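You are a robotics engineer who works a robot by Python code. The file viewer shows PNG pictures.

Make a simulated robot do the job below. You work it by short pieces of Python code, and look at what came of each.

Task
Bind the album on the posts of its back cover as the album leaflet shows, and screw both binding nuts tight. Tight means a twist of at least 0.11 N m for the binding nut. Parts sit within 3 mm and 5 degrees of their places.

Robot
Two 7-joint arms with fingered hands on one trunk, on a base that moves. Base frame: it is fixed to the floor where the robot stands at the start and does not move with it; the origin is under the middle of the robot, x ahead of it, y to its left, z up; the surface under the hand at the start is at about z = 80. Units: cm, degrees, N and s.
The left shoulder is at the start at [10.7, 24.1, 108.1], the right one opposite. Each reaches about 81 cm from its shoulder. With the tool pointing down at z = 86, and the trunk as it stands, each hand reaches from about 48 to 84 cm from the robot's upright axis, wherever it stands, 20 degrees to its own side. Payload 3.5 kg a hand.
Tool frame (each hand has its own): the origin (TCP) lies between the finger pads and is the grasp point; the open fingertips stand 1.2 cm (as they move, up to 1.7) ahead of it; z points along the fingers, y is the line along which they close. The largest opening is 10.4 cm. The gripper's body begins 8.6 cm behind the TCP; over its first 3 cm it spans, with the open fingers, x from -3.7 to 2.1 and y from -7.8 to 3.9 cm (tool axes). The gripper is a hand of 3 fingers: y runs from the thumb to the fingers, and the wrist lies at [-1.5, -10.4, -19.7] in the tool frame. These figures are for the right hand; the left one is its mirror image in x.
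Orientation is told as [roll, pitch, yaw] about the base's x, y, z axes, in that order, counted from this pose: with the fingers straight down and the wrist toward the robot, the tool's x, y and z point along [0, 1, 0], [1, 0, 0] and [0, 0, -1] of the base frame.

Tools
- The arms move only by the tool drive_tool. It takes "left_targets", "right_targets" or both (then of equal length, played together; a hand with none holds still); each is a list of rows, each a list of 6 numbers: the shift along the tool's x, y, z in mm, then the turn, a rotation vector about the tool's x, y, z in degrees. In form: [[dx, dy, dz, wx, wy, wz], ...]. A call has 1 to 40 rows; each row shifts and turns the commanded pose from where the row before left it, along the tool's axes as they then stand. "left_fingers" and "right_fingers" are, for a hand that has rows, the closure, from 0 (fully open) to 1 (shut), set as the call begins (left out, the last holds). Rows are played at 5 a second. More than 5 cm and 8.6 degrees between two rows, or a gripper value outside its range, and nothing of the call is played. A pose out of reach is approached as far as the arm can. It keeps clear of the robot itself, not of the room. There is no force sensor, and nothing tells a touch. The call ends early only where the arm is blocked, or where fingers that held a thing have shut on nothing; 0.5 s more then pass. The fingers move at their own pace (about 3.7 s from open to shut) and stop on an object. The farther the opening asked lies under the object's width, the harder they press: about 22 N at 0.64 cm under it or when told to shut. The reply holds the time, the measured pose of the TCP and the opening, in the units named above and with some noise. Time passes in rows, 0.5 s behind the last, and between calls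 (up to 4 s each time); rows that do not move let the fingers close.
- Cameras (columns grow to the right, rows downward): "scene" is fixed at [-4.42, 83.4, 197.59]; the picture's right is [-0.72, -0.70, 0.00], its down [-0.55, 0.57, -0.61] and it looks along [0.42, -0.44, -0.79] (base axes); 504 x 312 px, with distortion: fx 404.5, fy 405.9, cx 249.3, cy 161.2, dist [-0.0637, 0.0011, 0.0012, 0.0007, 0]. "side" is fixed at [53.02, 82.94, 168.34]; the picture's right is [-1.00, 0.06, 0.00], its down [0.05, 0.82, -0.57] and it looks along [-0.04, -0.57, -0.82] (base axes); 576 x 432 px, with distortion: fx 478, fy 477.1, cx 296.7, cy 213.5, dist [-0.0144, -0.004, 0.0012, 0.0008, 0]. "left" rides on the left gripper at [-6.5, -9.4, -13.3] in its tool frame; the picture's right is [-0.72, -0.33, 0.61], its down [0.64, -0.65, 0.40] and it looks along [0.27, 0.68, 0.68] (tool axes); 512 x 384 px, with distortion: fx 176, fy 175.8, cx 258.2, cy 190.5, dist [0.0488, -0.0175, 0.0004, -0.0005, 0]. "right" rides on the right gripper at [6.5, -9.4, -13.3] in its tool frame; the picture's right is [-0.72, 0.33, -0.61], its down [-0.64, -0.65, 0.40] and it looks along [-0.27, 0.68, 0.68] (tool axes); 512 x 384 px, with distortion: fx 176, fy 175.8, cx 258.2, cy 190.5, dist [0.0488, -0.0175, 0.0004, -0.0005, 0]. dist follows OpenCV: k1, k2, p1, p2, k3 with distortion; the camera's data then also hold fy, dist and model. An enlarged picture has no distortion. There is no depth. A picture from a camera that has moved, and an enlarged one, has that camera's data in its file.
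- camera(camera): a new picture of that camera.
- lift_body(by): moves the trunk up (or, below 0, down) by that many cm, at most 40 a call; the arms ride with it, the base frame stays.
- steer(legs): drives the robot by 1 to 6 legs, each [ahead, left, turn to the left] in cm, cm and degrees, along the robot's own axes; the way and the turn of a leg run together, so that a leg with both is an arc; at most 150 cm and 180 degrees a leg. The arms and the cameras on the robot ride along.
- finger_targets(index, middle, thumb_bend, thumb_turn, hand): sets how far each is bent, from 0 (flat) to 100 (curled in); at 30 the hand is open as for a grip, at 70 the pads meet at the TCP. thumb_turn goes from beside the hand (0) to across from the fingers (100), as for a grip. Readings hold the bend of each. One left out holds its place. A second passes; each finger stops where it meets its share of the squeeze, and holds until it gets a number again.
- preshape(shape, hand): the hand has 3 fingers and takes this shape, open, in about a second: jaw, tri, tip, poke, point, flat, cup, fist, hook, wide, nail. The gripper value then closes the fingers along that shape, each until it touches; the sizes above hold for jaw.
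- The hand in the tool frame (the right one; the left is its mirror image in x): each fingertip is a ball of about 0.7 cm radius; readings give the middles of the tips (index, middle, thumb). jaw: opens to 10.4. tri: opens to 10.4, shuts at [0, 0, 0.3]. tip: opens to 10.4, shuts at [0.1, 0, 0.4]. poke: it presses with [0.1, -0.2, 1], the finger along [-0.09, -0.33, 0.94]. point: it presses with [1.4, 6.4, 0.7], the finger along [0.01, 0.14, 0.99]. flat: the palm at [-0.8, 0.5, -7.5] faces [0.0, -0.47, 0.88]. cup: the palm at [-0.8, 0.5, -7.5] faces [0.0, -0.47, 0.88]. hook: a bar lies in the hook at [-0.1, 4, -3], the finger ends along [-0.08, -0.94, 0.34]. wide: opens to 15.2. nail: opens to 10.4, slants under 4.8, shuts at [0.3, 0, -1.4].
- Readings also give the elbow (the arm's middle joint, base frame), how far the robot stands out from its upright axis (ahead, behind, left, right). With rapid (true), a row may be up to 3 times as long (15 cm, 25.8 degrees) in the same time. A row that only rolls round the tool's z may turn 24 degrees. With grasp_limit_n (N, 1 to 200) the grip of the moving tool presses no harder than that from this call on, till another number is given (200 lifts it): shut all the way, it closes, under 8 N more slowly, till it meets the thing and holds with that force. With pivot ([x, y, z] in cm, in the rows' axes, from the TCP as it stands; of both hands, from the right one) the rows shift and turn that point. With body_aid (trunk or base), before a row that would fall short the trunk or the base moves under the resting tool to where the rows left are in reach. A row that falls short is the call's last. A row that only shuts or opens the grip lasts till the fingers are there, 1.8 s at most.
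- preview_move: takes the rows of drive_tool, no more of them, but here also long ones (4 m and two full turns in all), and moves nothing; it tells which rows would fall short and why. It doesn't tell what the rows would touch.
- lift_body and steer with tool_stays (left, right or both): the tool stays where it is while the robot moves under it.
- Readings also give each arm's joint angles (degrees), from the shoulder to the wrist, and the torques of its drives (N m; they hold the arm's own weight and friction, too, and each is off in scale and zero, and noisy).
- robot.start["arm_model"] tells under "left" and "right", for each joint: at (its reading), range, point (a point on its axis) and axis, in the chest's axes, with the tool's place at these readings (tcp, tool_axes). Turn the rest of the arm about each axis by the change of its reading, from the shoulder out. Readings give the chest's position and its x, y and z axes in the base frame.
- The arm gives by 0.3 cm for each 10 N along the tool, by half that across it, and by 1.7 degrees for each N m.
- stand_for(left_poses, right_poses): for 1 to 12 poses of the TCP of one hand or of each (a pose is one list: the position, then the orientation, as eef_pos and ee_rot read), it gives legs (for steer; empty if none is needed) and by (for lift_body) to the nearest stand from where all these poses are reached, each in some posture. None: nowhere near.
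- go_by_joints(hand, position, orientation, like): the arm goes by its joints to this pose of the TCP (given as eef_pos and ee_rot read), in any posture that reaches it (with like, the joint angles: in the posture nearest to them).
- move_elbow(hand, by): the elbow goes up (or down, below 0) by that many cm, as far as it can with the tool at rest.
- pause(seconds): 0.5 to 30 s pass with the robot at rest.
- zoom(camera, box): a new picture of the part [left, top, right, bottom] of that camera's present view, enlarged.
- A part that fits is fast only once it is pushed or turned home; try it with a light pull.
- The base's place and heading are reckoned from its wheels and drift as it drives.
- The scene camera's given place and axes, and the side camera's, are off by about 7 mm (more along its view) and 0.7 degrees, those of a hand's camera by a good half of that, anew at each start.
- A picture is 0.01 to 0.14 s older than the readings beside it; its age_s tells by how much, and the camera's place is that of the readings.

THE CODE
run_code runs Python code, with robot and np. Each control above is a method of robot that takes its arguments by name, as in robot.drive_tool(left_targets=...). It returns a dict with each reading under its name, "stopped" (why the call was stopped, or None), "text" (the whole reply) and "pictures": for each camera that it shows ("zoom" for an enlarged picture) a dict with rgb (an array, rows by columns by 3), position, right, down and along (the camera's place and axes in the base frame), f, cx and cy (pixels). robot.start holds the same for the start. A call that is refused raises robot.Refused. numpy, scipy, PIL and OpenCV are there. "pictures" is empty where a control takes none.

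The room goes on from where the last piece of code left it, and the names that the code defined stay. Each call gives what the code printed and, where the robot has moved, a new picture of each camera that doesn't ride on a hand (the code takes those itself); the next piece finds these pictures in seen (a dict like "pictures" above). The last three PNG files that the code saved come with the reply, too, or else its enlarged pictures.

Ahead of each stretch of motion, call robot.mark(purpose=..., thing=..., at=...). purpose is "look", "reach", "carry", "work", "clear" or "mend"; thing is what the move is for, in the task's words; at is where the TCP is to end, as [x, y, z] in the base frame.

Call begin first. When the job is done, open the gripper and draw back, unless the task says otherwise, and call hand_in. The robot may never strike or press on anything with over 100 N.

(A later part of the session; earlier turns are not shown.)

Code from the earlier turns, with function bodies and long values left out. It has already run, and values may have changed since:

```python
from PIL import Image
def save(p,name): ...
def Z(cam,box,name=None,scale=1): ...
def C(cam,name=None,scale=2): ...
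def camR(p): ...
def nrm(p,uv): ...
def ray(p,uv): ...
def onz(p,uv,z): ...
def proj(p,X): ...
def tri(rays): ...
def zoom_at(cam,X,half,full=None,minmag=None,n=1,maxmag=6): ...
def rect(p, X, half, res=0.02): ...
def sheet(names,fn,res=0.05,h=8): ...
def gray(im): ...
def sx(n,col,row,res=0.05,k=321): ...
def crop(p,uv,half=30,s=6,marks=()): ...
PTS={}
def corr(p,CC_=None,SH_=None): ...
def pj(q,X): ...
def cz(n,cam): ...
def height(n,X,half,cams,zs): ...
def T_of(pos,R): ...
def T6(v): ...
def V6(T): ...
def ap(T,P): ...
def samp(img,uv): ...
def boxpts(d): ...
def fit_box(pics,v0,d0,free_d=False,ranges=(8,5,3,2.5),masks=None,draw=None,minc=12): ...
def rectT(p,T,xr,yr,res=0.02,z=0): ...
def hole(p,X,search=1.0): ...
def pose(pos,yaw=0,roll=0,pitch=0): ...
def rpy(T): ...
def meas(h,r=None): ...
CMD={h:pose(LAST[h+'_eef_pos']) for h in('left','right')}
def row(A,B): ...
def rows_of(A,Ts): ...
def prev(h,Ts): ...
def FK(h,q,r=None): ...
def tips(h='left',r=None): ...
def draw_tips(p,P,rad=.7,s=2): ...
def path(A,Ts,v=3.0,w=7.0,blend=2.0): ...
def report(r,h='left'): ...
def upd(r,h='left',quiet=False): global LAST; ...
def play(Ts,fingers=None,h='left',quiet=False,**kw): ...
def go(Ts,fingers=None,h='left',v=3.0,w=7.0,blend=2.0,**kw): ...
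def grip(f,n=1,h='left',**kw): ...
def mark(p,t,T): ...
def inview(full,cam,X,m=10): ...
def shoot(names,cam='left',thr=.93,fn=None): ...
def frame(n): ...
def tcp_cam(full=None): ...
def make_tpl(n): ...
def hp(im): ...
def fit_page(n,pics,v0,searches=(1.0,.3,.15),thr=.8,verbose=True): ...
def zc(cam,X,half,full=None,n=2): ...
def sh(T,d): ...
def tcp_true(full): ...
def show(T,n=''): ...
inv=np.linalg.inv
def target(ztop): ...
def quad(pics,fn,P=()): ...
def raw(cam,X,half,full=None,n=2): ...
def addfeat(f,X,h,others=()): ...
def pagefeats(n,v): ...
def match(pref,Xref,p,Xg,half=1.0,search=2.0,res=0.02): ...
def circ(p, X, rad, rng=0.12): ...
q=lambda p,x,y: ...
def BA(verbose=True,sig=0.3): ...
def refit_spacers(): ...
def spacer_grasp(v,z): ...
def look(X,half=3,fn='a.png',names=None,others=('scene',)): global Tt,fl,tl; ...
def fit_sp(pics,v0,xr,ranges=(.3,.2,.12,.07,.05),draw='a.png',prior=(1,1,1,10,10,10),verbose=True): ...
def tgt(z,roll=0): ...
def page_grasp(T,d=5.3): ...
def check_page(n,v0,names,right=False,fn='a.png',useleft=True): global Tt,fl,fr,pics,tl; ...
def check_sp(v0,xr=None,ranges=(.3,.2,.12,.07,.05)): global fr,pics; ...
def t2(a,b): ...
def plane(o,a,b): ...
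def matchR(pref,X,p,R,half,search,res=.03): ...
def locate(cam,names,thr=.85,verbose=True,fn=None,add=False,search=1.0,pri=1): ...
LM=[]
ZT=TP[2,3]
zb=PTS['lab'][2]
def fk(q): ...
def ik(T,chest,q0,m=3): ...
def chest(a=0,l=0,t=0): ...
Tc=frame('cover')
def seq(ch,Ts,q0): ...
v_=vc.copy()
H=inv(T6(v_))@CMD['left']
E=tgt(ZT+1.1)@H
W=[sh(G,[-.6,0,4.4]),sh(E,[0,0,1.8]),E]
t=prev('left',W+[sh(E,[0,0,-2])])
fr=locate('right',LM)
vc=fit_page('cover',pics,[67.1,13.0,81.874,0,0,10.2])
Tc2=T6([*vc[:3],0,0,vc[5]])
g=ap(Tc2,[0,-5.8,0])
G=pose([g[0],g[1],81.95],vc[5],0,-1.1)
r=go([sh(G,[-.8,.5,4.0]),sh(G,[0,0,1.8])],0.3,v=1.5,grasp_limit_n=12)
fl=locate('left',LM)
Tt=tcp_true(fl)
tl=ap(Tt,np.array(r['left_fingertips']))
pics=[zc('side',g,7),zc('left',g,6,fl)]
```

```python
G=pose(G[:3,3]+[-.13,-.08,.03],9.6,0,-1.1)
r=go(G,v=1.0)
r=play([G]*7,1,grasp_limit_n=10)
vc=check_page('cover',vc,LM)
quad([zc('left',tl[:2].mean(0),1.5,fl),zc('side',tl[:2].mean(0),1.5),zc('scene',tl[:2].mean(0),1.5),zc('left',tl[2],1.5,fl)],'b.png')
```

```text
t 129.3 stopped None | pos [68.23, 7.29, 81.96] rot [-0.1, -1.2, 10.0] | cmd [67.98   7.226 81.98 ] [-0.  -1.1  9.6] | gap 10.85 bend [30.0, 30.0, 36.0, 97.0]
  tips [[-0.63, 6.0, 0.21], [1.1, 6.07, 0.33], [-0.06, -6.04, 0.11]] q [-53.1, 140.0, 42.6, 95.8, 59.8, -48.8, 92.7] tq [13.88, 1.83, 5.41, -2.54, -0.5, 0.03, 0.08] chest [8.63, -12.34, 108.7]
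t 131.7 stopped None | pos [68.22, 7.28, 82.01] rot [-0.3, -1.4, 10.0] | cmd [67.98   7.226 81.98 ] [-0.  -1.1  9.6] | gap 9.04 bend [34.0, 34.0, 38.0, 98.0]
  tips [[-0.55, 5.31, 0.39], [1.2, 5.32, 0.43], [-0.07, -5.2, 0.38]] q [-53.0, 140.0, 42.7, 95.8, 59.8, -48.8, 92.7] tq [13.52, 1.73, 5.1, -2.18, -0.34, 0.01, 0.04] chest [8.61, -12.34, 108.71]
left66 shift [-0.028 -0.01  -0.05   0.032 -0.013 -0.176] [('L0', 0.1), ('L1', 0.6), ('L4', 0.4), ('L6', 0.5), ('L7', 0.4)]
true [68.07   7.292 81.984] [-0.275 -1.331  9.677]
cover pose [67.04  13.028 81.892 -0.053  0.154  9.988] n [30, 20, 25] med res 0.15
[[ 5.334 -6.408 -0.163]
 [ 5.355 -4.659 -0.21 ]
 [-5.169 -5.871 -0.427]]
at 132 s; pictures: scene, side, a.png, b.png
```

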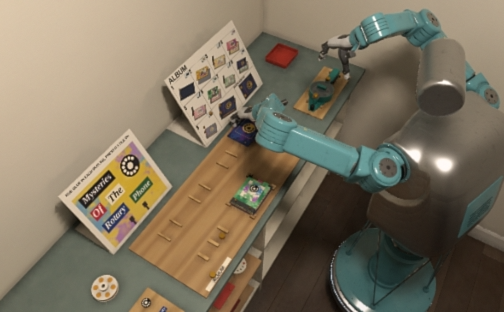

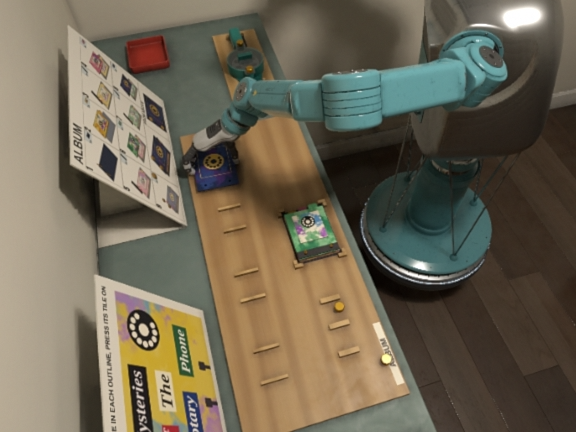

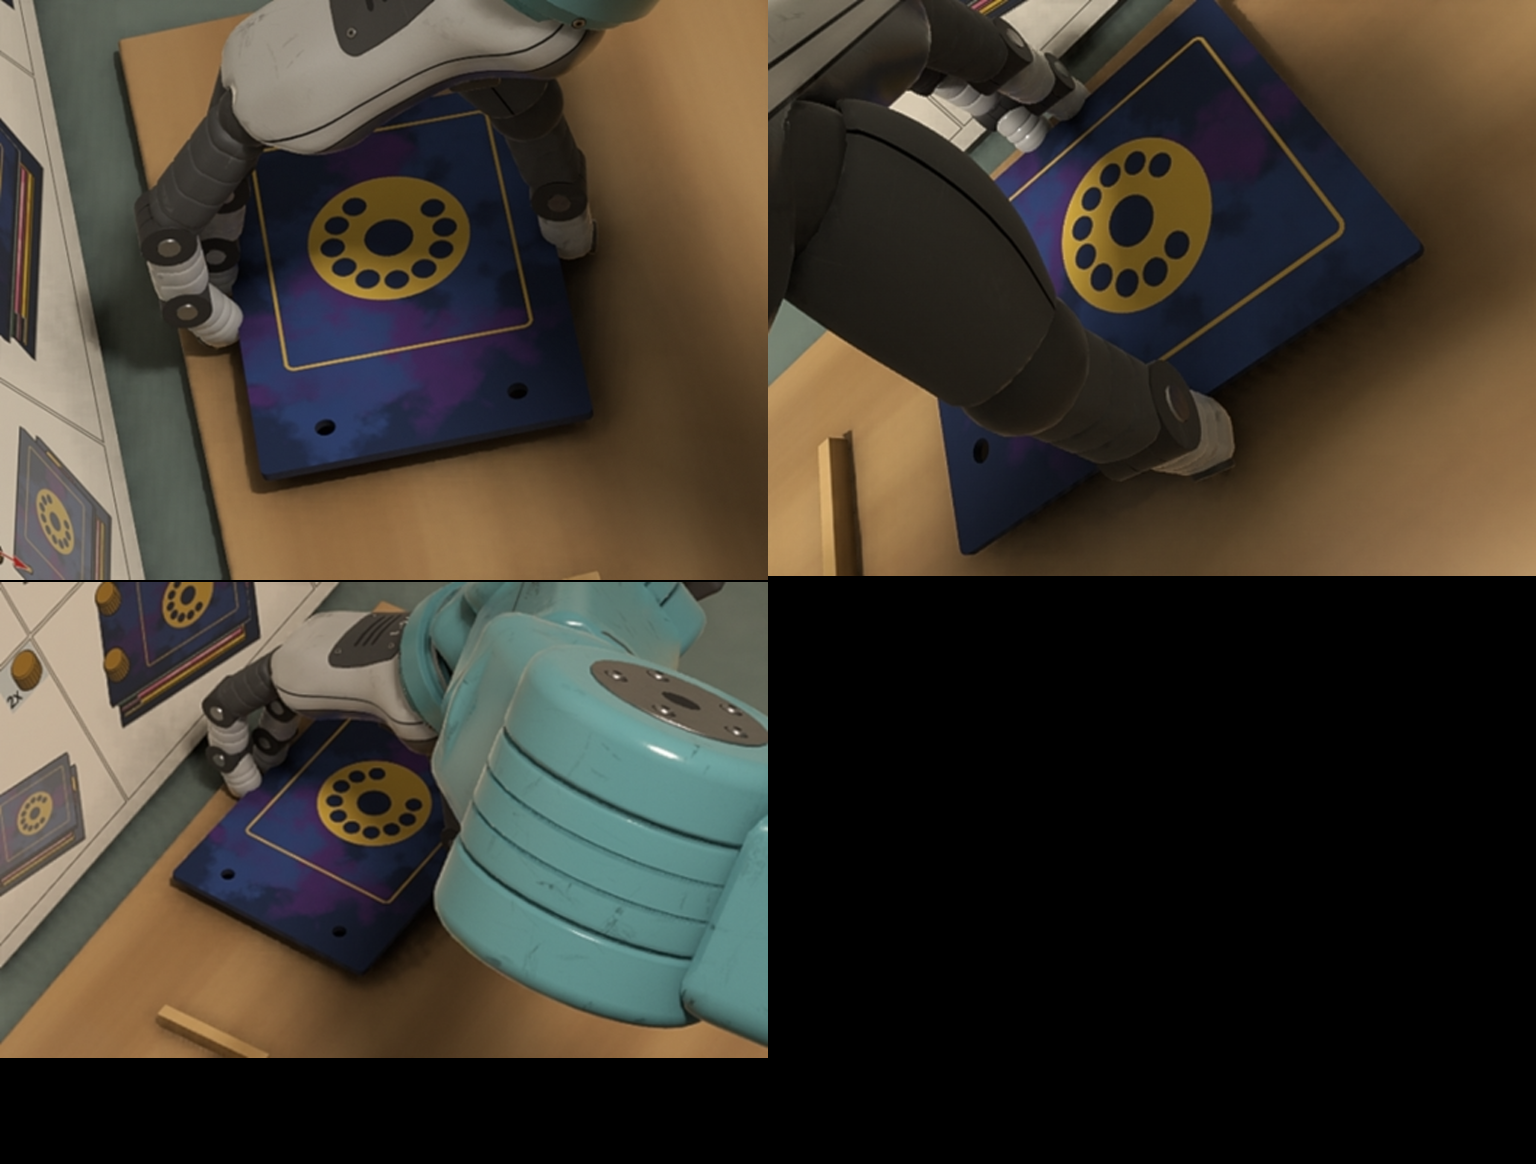

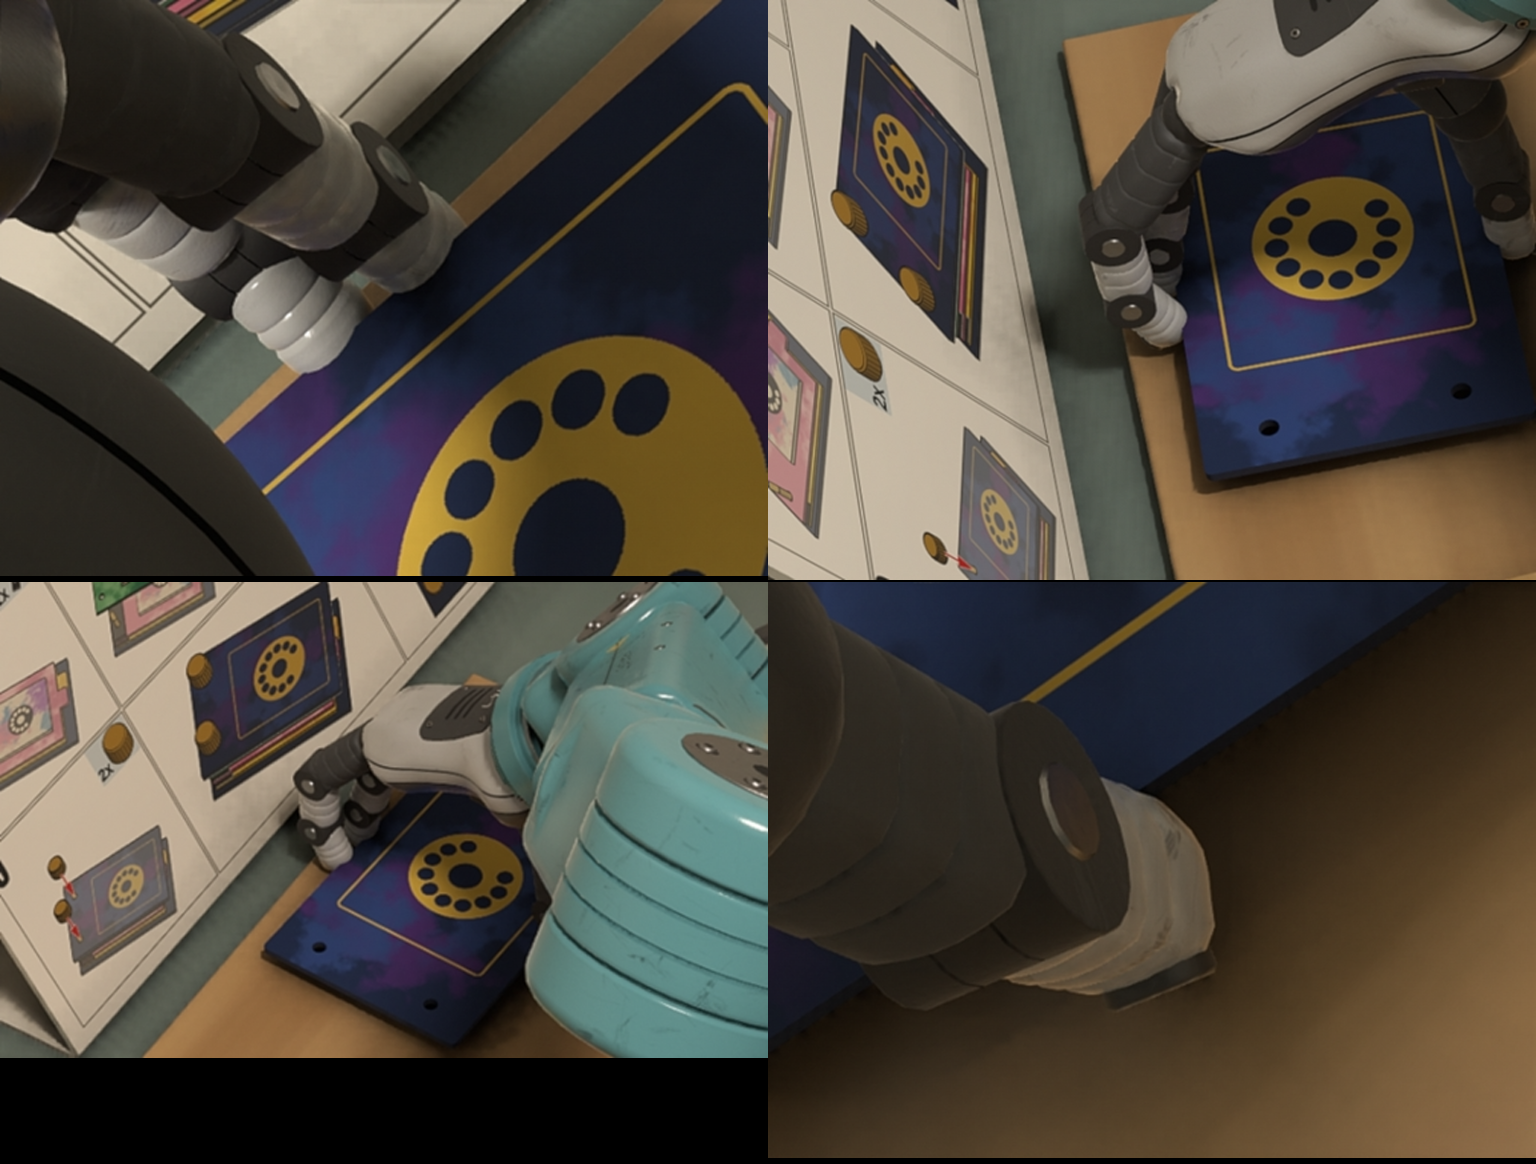

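```python
mark('carry','front cover',tgt(83)@inv(T6(vc))@CMD['left'])
r=play([sh(G,[0,0,z]) for z in(.15,.4,.7,1.0)])
vc=check_page('cover',vc+[0,0,1,0,0,0],LM)
```

```text
t 133.0 stopped None | pos [68.09, 7.29, 83.14] rot [-0.3, -1.2, 9.8] | cmd [67.98   7.226 82.98 ] [-0.  -1.1  9.6] | gap 9.05 bend [34.0, 34.0, 38.0, 98.0]
  tips [[-0.55, 5.31, 0.39], [1.2, 5.32, 0.43], [-0.07, -5.2, 0.38]] q [-51.6, 139.7, 42.8, 96.3, 61.3, -49.4, 91.4] tq [14.08, 1.57, 5.48, -2.68, -0.41, 0.02, 0.04] chest [8.63, -12.34, 108.7]
left67 shift [-0.047 -0.021 -0.06  -0.017 -0.067 -0.311] [('L0', 0.1), ('L1', 0.6), ('L4', 0.4), ('L6', 0.6), ('L7', 0.5), ('L10', 0.4)]
true [68.066  7.317 82.967] [-0.322 -1.41   9.528]
cover pose [67.019 13.029 83.04   1.433  0.321 10.002] n [30, 19, 27] med res 0.2
[[ 5.353 -6.409 -0.138]
 [ 5.379 -4.662 -0.231]
 [-5.148 -5.85  -0.462]]
at 133 s; pictures: scene, side, a.png
```

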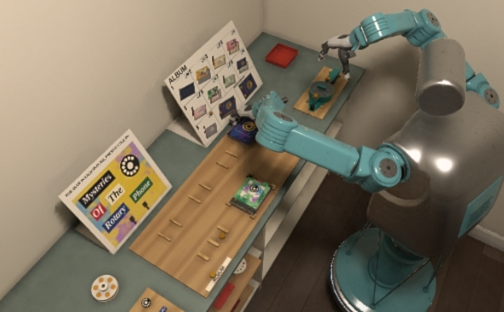

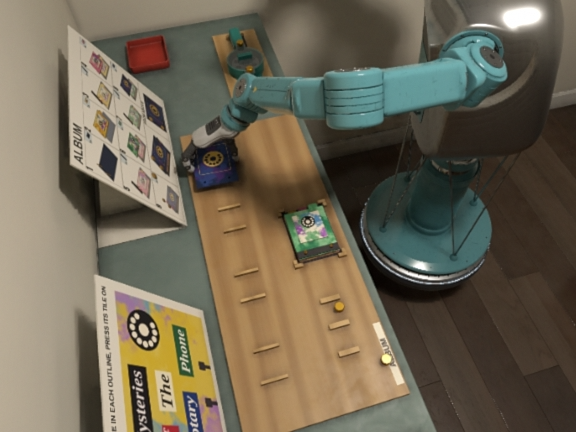

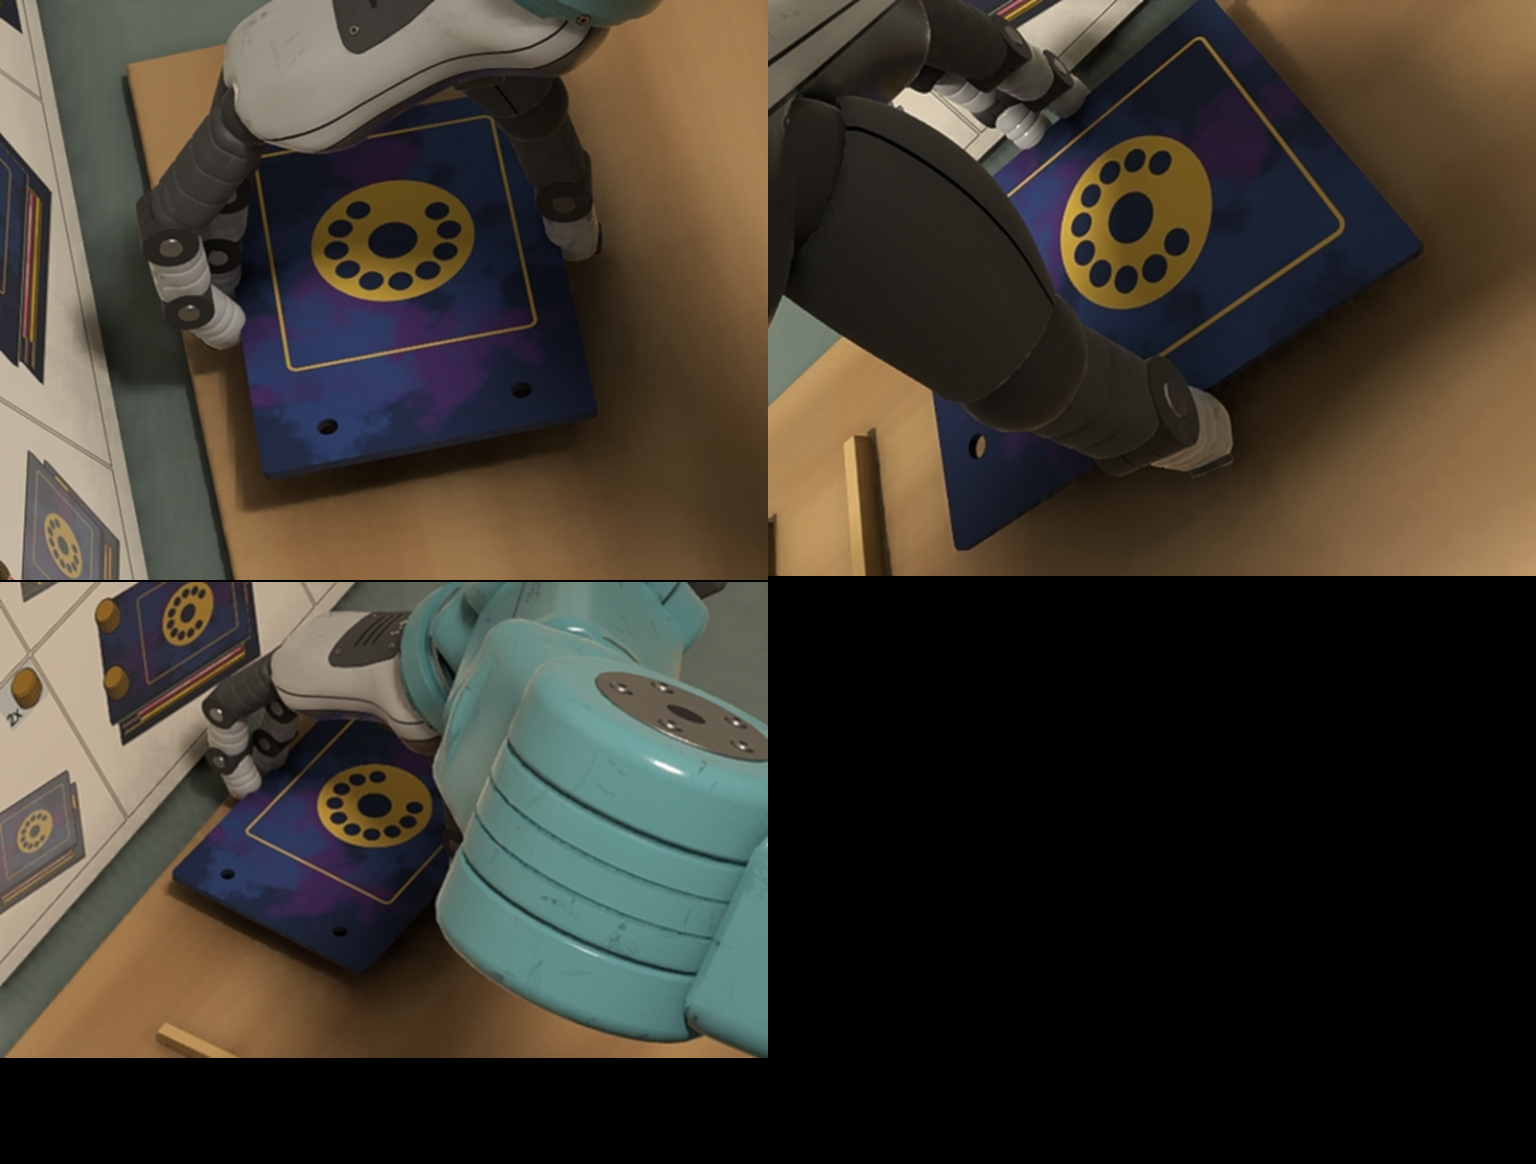

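```python
H=inv(T6(vc))@CMD['left']; E=tgt(ZT+1.0,.7)@H
r=go([sh(G,[-3,2.5,3.4]),sh(E,[0,0,.9]),E],v=1.8,blend=1.0)
vc=check_page('cover',V6(tgt(ZT+1.0,.7)),LM); print(V6(tgt(ZT+1.0,.7)))
v2=fit_page('cover',pics[:1]+pics[2:],vc)
```

```text
t 137.4 stopped None | pos [46.89, 27.17, 84.59] rot [-0.7, -1.2, 12.2] | cmd [46.764 27.038 84.77 ] [-0.731 -1.426 12.438] | gap 8.97 bend [34.0, 34.0, 38.0, 98.0]
  tips [[-0.58, 5.26, 0.34], [1.12, 5.31, 0.4], [-0.07, -5.2, 0.38]] q [-27.6, 59.6, 47.3, 137.3, 49.1, -79.1, 44.5] tq [1.67, 6.59, 5.16, 0.92, -0.46, 0.56, 0.0] chest [8.65, -12.34, 108.66]
left68 shift [ 0.032  0.092 -0.051 -0.034  0.022 -0.086] [('L3', 0.1), ('L5', 0.2), ('L11', 0.1)]
true [46.848 27.092 84.643] [-0.689 -1.342 12.137]
cover pose [45.599 32.764 84.724  1.558  0.382 12.134] n [24, 19, 23] med res 0.22
[[ 5.297 -6.396 -0.081]
 [ 5.349 -4.7   -0.206]
 [-5.157 -5.897 -0.455]]
[45.518 32.787 84.755  0.7    0.    12.822]
cover pose [45.596 32.754 84.702  1.335  0.222 12.262] n [24, 23] med res 0.1
at 137 s; pictures: scene, side, a.png
```

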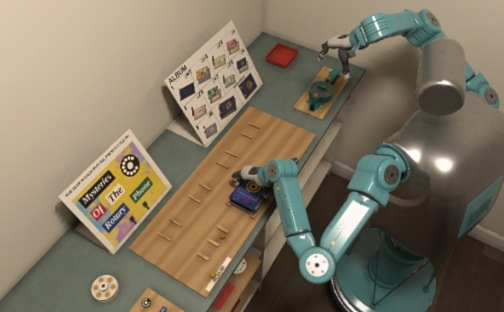

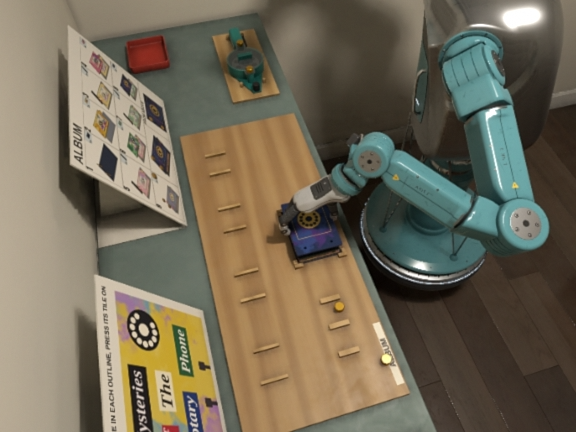

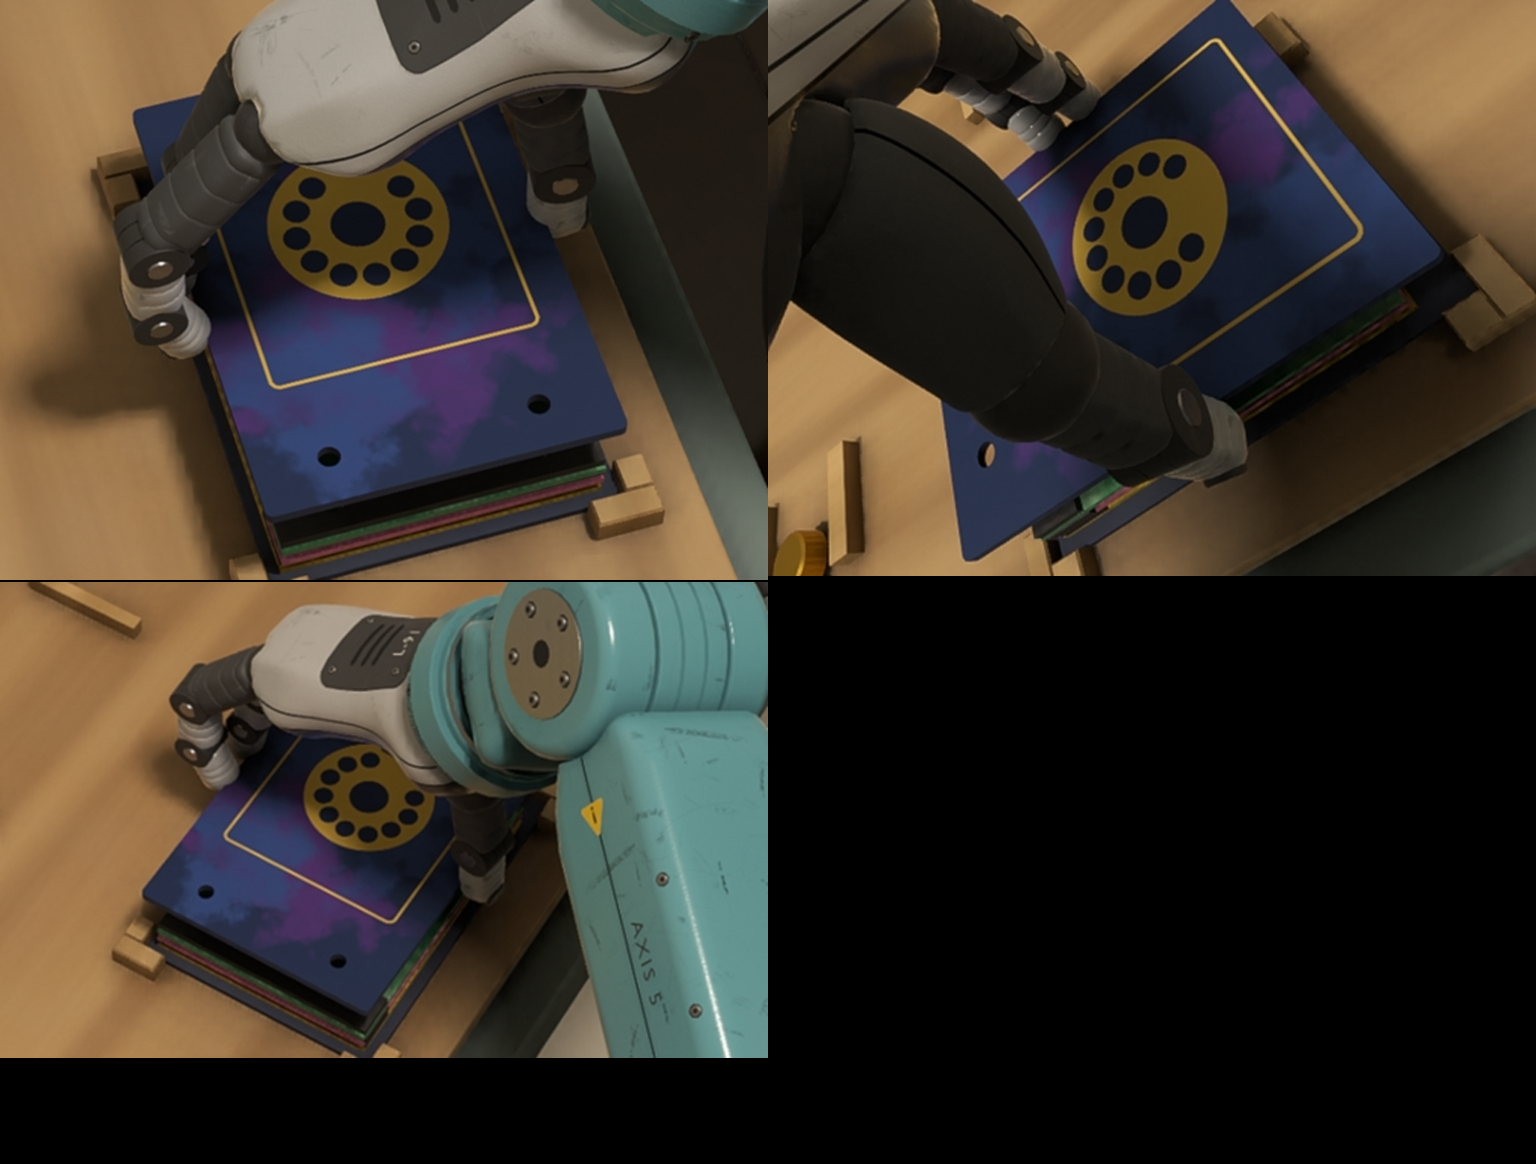

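```python
H=inv(T6(v2))@CMD['left']
r=play([tgt(ZT+z,.5)@H for z in(.75,.55,.4,.25,.05,-.2)],quiet=True)
vc=check_page('cover',V6(tgt(ZT-.2,.5)),LM,useleft=False); print(V6(tgt(ZT-.2,.5)))
```

```text
left69 shift [-0.019  0.018 -0.073  0.07   0.086 -0.005] [('L5', 0.0), ('L11', 0.0)]
true [46.873 27.118 83.543] [-1.516 -1.833 12.697]
cover pose [45.475 32.759 83.352 -0.78  -0.293 13.658] n [19, 18] med res 0.09
[[ 5.284 -6.488 -0.08 ]
 [ 5.358 -4.72  -0.202]
 [-5.166 -5.837 -0.225]]
[45.518 32.787 83.555  0.5    0.    12.822]
at 139 s; pictures: scene, side, a.png
```

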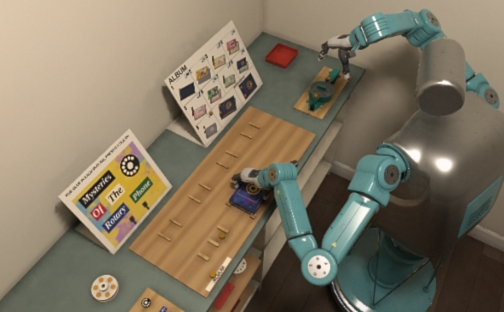

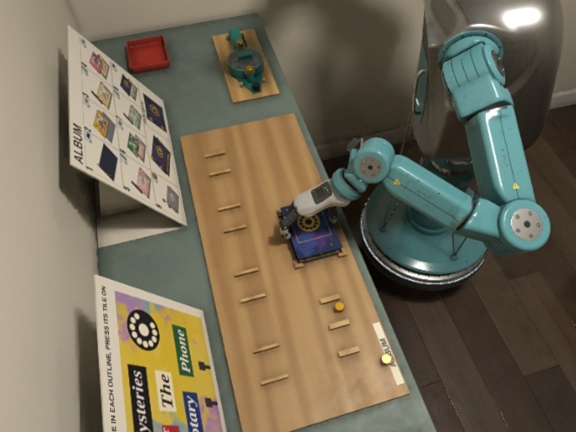

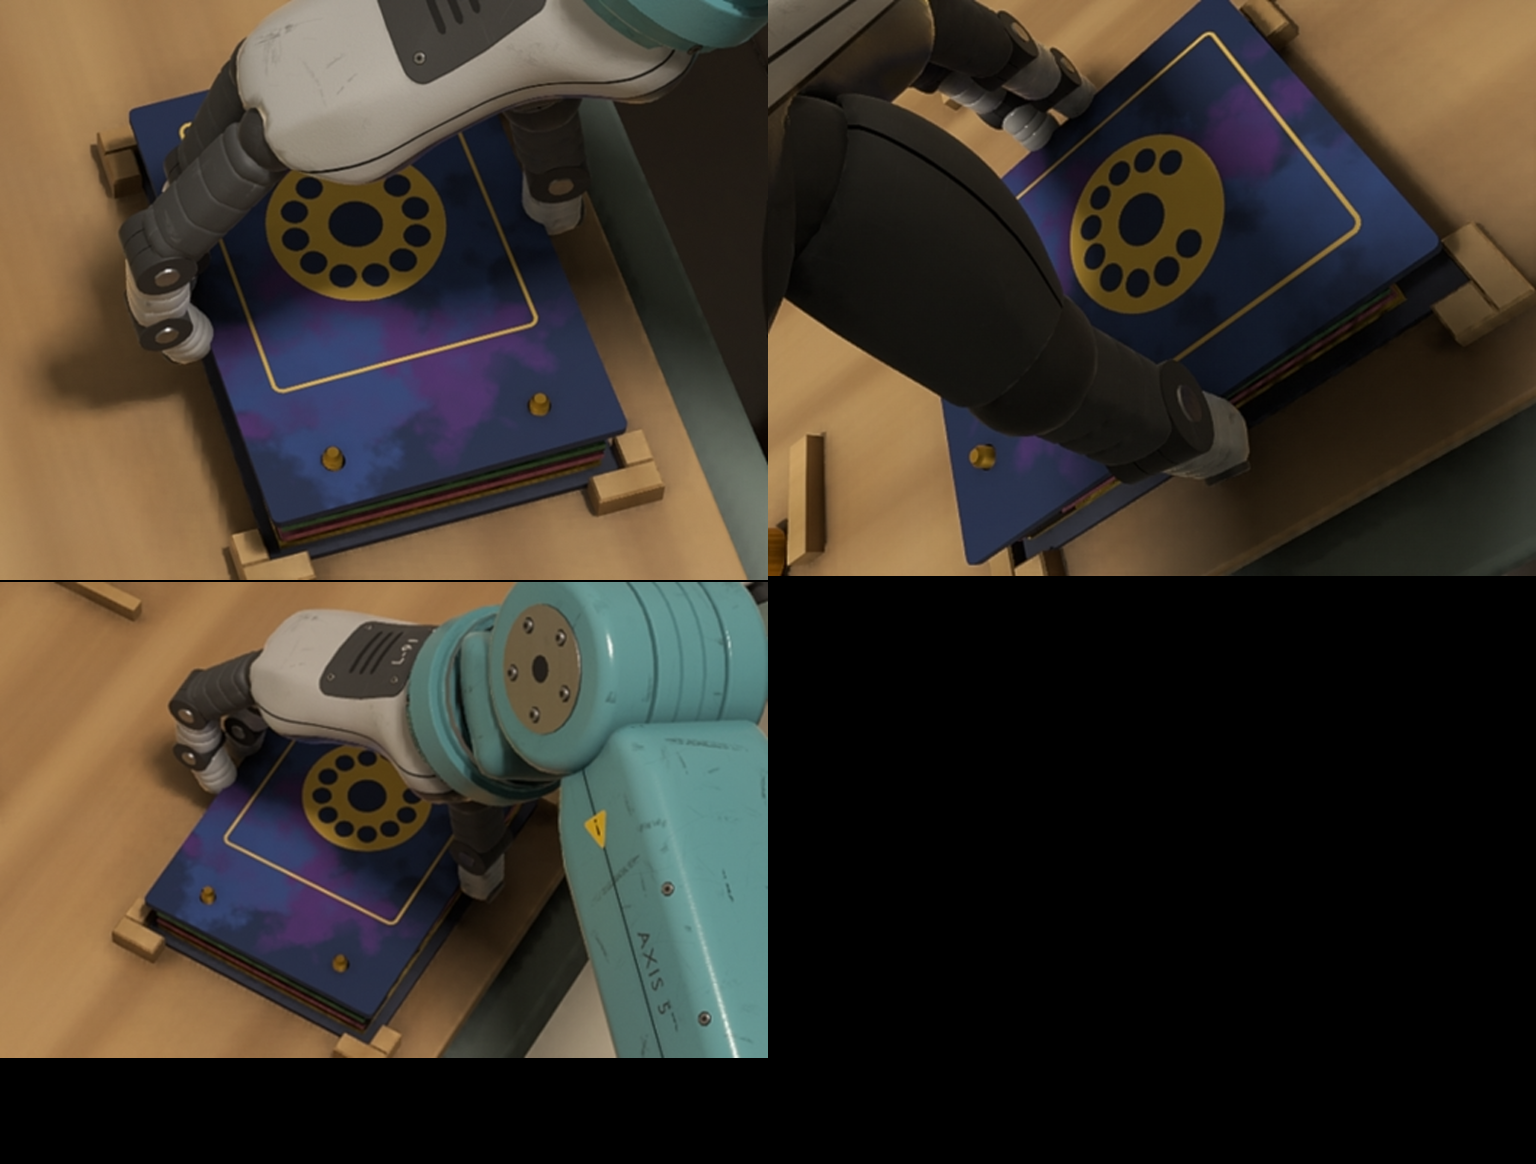

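```python
v_=vc.copy(); v_[5]-=.15; v_[4]=0
H=inv(T6(v_))@CMD['left']
r=play([tgt(z,-.5)@H for z in(83.2,83.05,82.95)],quiet=True); E=CMD['left']
mark('clear','front cover',sh(E,[0,0,4]))
r=grip(.22,1,quiet=True)
r=go(pose(E[:3,3]+[0,0,3.8],12.8),v=2)
g=ap(tgt(82.88),[0,-4.5,0])
pics=[zc('side',g,7),zc('scene',g,7)]
vc=fit_page('cover',pics,V6(tgt(82.88))); quad(pics,'a.png')
N1=PTS['nut1']; pn_=[zc('side',N1,5),zc('scene',N1,5)]
for p in pn_: print(circ(p,N1,.85,.15))
Image.fromarray(np.hstack([rect(p,[N1[0],N1[1],zb+.7],7,.025) for p in pn_])).save('b.png'); print(N1)
```

```text
t 142.6 stopped None | pos [46.82, 27.16, 86.96] rot [-0.2, 0.1, 12.9] | cmd [46.717 27.096 87.077] [ 0.   0.  12.8] | gap 11.41 bend [25.0, 26.0, 9.0, 98.0]
  tips [[-0.59, 6.45, -0.01], [1.17, 6.63, -0.02], [0.0, -6.68, -0.23]] q [-25.5, 62.4, 50.2, 137.0, 53.8, -84.1, 44.9] tq [2.07, 6.89, 5.64, 0.92, -0.29, 0.31, -0.03] chest [8.65, -12.34, 108.65]
cover pose [45.55  32.786 82.831 -0.137 -0.112 13.021] n [28, 25] med res 0.13
(array([42.529, 45.28 , 82.064]), np.float64(0.859649067744112))
(array([42.555, 45.253, 82.064]), np.float64(0.8889227455306249))
[42.528 45.275 82.064]
at 143 s; pictures: scene, side, a.png, b.png
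```

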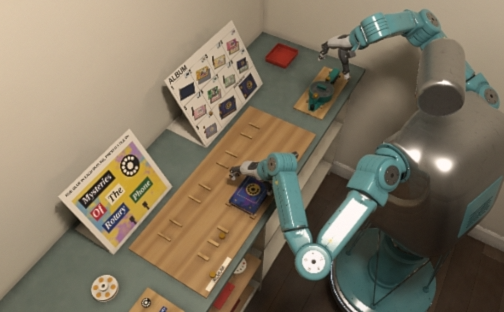

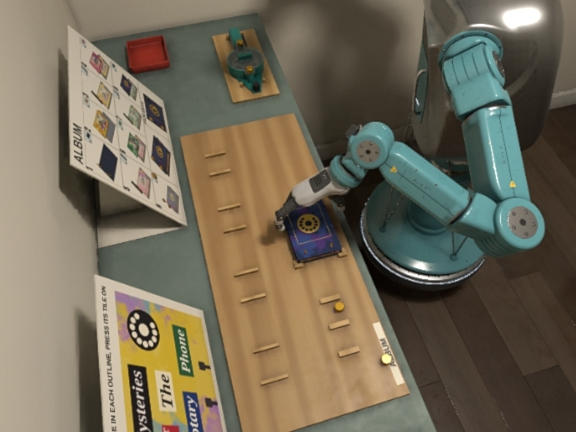

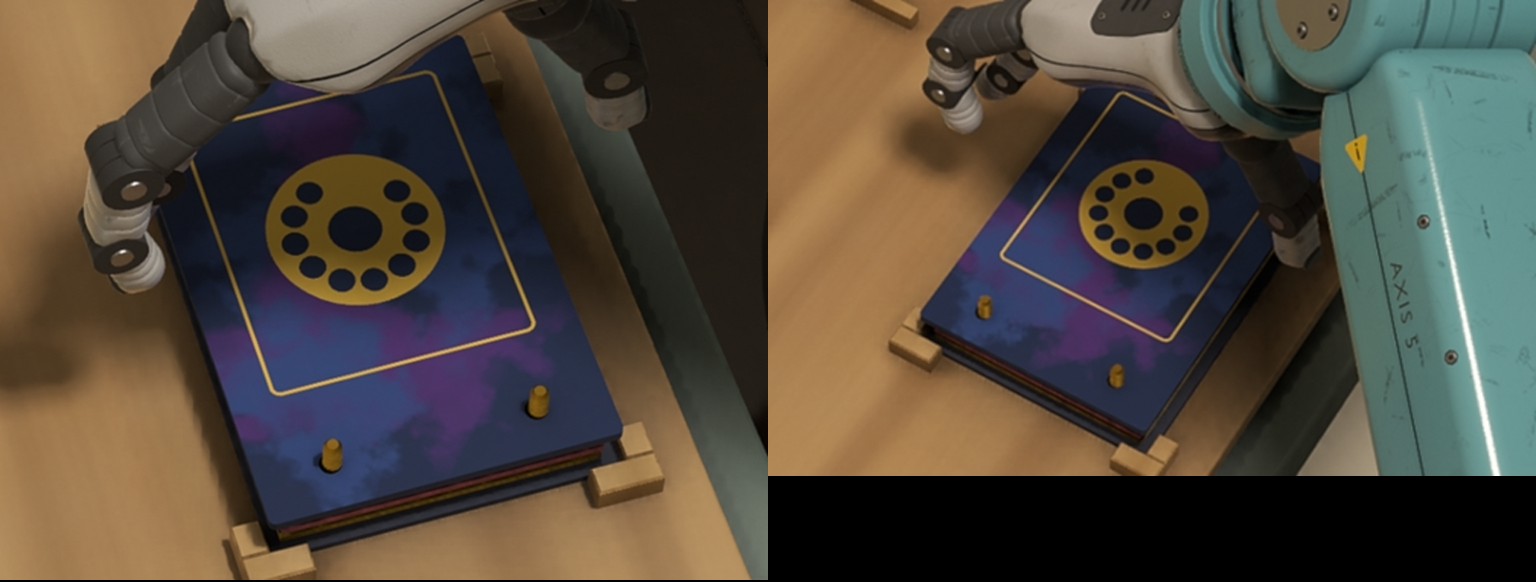

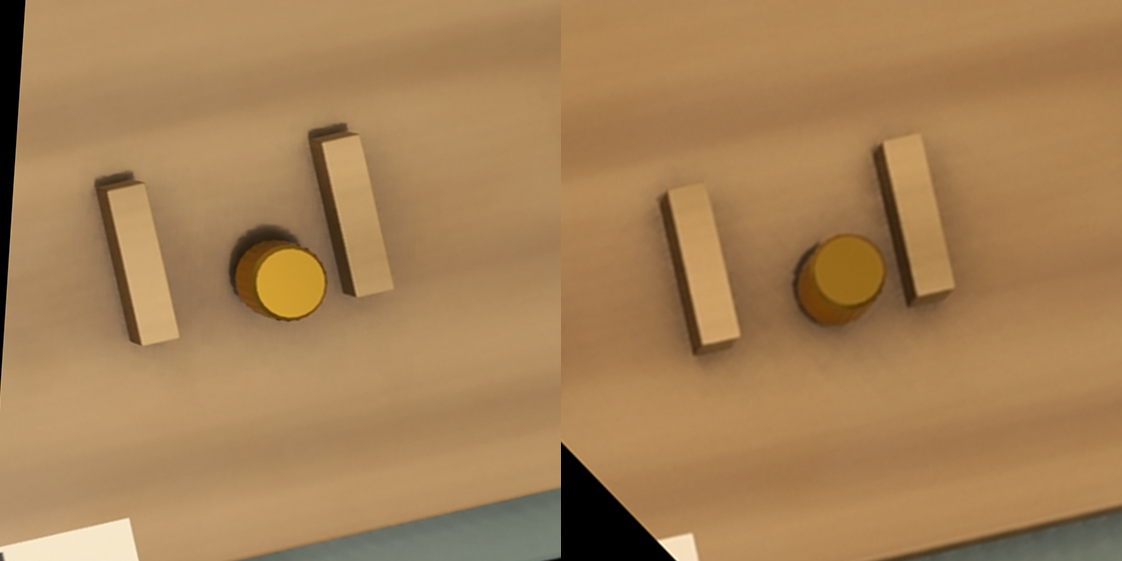

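```python
vc[2]=82.85; Tcv=T6([*vc[:3],0,0,vc[5]]); C2=[]
for i,(c,h) in enumerate([(ap(inv(Tc),PTS['dial_c']),2.0)]+[(ap(inv(Tc),PTS['fr%d'%k]),.6) for k in(1,2,3,4)]):
    addfeat(f'c2_{i}',ap(Tcv,c),h,[('scene',None)]); C2.append(f'c2_{i}')
LF=LM+C2+['lab']
for n in('ptF','ptN'):
    P_=PTS[n]+[0,0,.6]
    print(n,prev('left',[pose(N1+[0,0,3],22),pose(N1,22),pose(N1+[0,0,4],22)]+[pose(P_,y) for y in(40,60,80,100,120,140)]).split('\n')[0])
    print(n,prev('left',[pose(N1+[0,0,3],22),pose(P_,90)]+[pose(P_,y) for y in(0,-90,-140,-160,-180,-200)]).split('\n')[0])
NG=pose([N1[0],N1[1],82.05],22)
mark('reach','binding nut',NG)
r=upd(robot.preshape(shape='tri',hand='left'),quiet=True)
r=go([sh(NG,[0,-1,4.9]),sh(NG,[0,0,1.8])],0.69,v=1.8,blend=1.5)
pics=look(N1,3,others=('side','scene')); print(ap(inv(Tt),N1))
```

```text
ptF every row is in reach
ptF every row is in reach
ptN left hand would fall short: row 9 (row 9: joint 6, 7 at its end (1 is at the shoulder); short by 0.1 cm and 7.0 degrees; another posture of the arm reaches the last pose; with body_aid the robot looks for a place from which the rows are in reach)
ptN every row is in reach
t 146.7 stopped None | pos [42.6, 45.19, 83.79] rot [-0.4, 0.0, 21.9] | cmd [42.528 45.275 83.85 ] [ 0.  0. 22.] | gap 3.39 bend [58.0, 58.0, 57.0, 100.0]
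  tips [[-0.92, 2.28, 0.41], [0.88, 2.31, 0.37], [0.02, -2.43, 0.32]] q [-30.4, 47.2, 66.4, 113.0, 58.4, -75.8, 13.2] tq [-0.49, 7.69, 5.74, 1.82, -0.13, 0.62, 0.01] chest [8.63, -12.34, 108.68]
left70 shift [ 0.049  0.085 -0.025 -0.025  0.045  0.07 ] [('L11', 0.1), ('L12', 0.2), ('L13', 0.1), ('c2_1', 0.1), ('lab', 0.1)]
true [42.698 45.272 83.682] [-0.324 -0.078 21.771]
[ 0.075 -0.158  1.617]
at 147 s; pictures: scene, side, a.png
```

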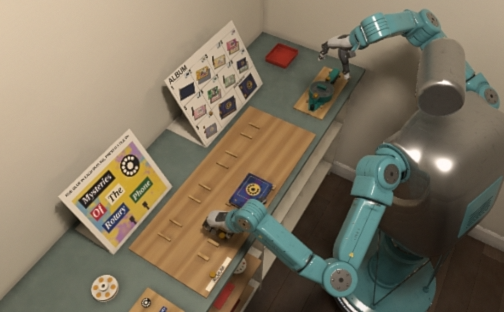

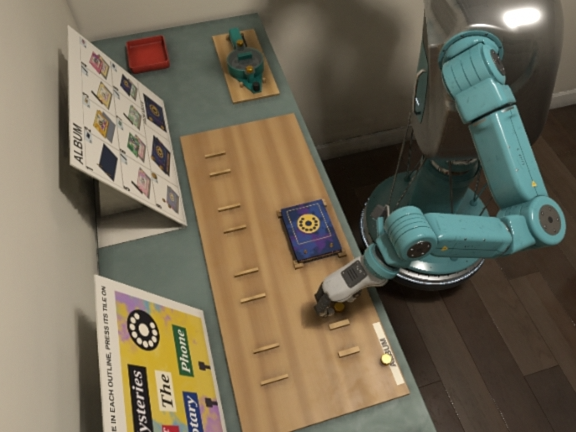

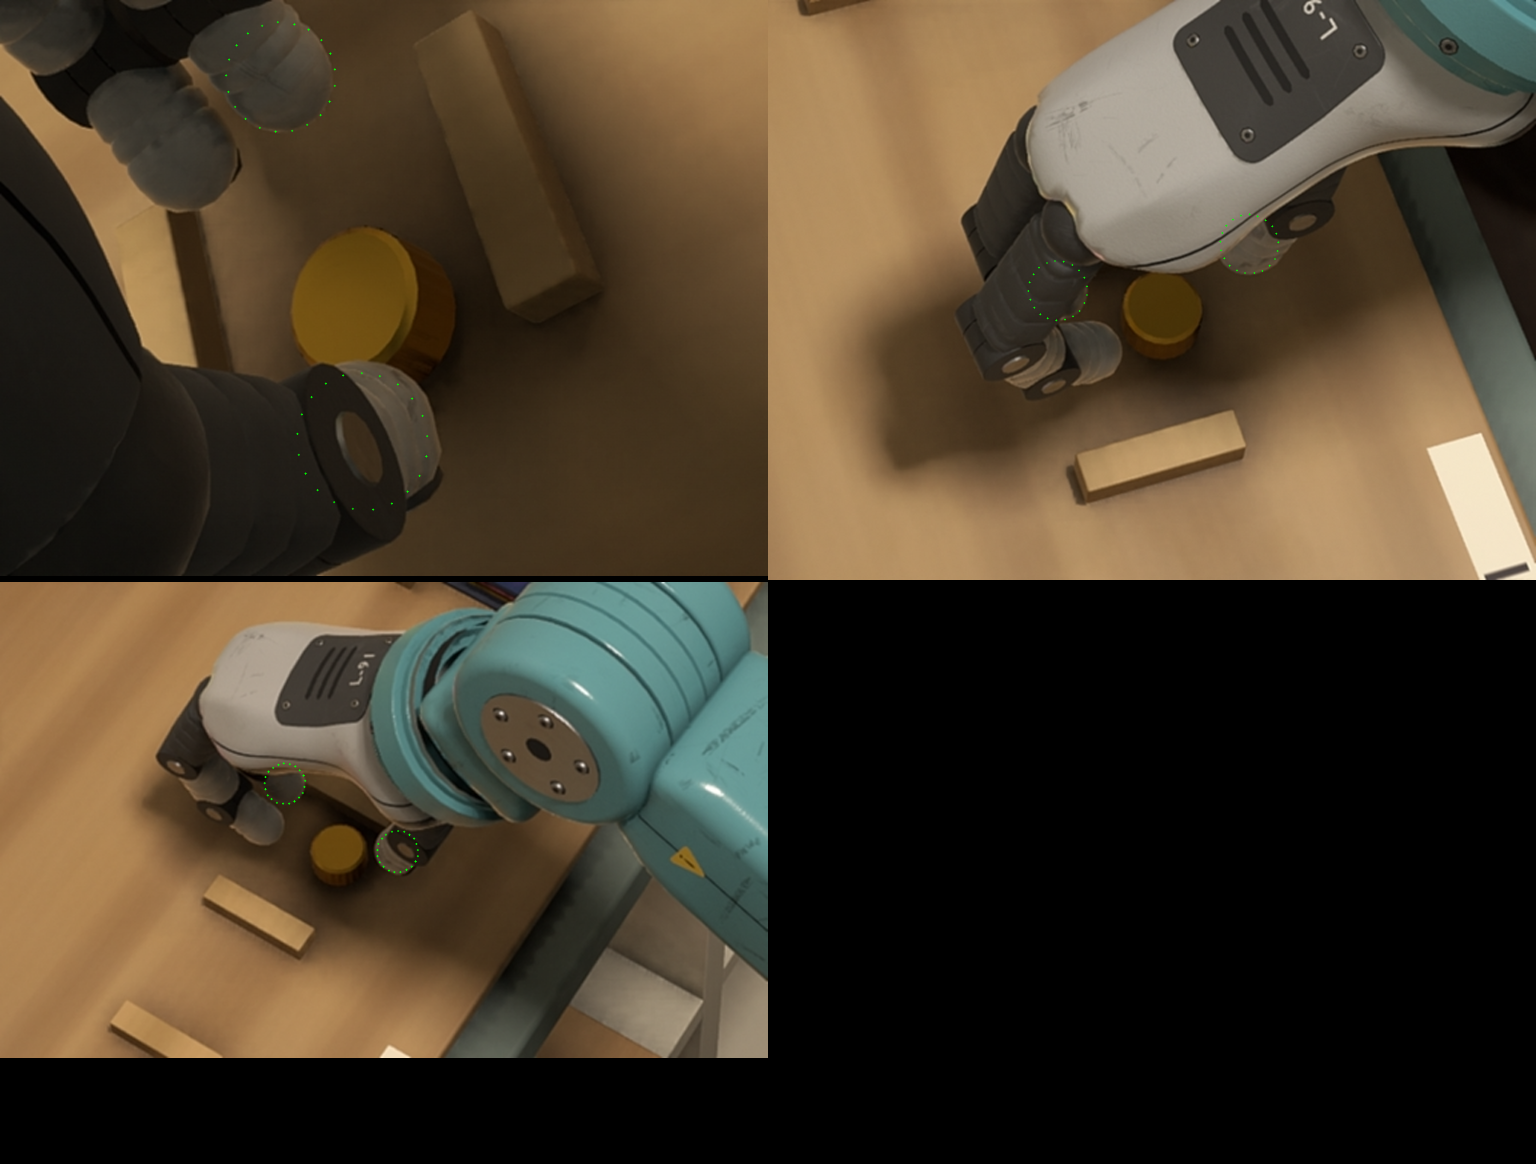

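```python
CMD['left'][:3,3]+=[.14,.02,-.14]
NG=pose([N1[0],N1[1],82.05],22); NG=sh(NG,-.12*NG[:3,1])
r=go([sh(NG,[0,0,1]),NG],v=1.0,blend=.3)
r=grip(1,6,grasp_limit_n=10)
pics=look(N1,2.5,others=('side','scene')); print(ap(inv(Tt),N1))
for p in pics: print(circ(p,N1,.85,.25))
```

```text
t 147.8 stopped None | pos [42.31, 45.39, 82.2] rot [-0.4, -0.1, 21.8] | cmd [42.417 45.23  82.05 ] [ 0.  0. 22.] | gap 3.39 bend [58.0, 58.0, 57.0, 100.0]
  tips [[-0.92, 2.28, 0.41], [0.88, 2.31, 0.37], [0.02, -2.43, 0.32]] q [-30.3, 45.4, 64.5, 112.8, 57.2, -73.7, 12.4] tq [-1.28, 8.03, 5.78, 1.85, -0.03, 0.64, -0.01] chest [8.64, -12.34, 108.68]
t 150.4 stopped None | pos [42.3, 45.39, 82.2] rot [-0.4, 0.0, 21.9] | cmd [42.417 45.23  82.05 ] [ 0.  0. 22.] | gap 1.42 bend [67.0, 67.0, 64.0, 100.0]
  tips [[-0.88, 1.15, 0.32], [0.88, 1.18, 0.24], [0.01, -1.43, 0.22]] q [-30.3, 45.4, 64.5, 112.8, 57.2, -73.7, 12.4] tq [-0.33, 8.23, 5.81, 1.8, -0.05, 0.55, 0.04] chest [8.64, -12.34, 108.68]
left71 shift [ 0.011  0.037 -0.028  0.035  0.07   0.087] [('L11', 0.3), ('L12', 0.3), ('L13', 0.1), ('c2_1', 0.1), ('lab', 0.1)]
true [42.367 45.283 82.067] [-0.309 -0.083 21.774]
[-0.067  0.147  0.003]
(array([42.456, 45.249, 82.064]), np.float64(0.915477587890073))
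(array([42.546, 45.46 , 82.064]), np.float64(0.7836932178245162))
(array([42.388, 45.21 , 82.064]), np.float64(0.9635063868086468))
at 150 s; pictures: scene, side, a.png
```

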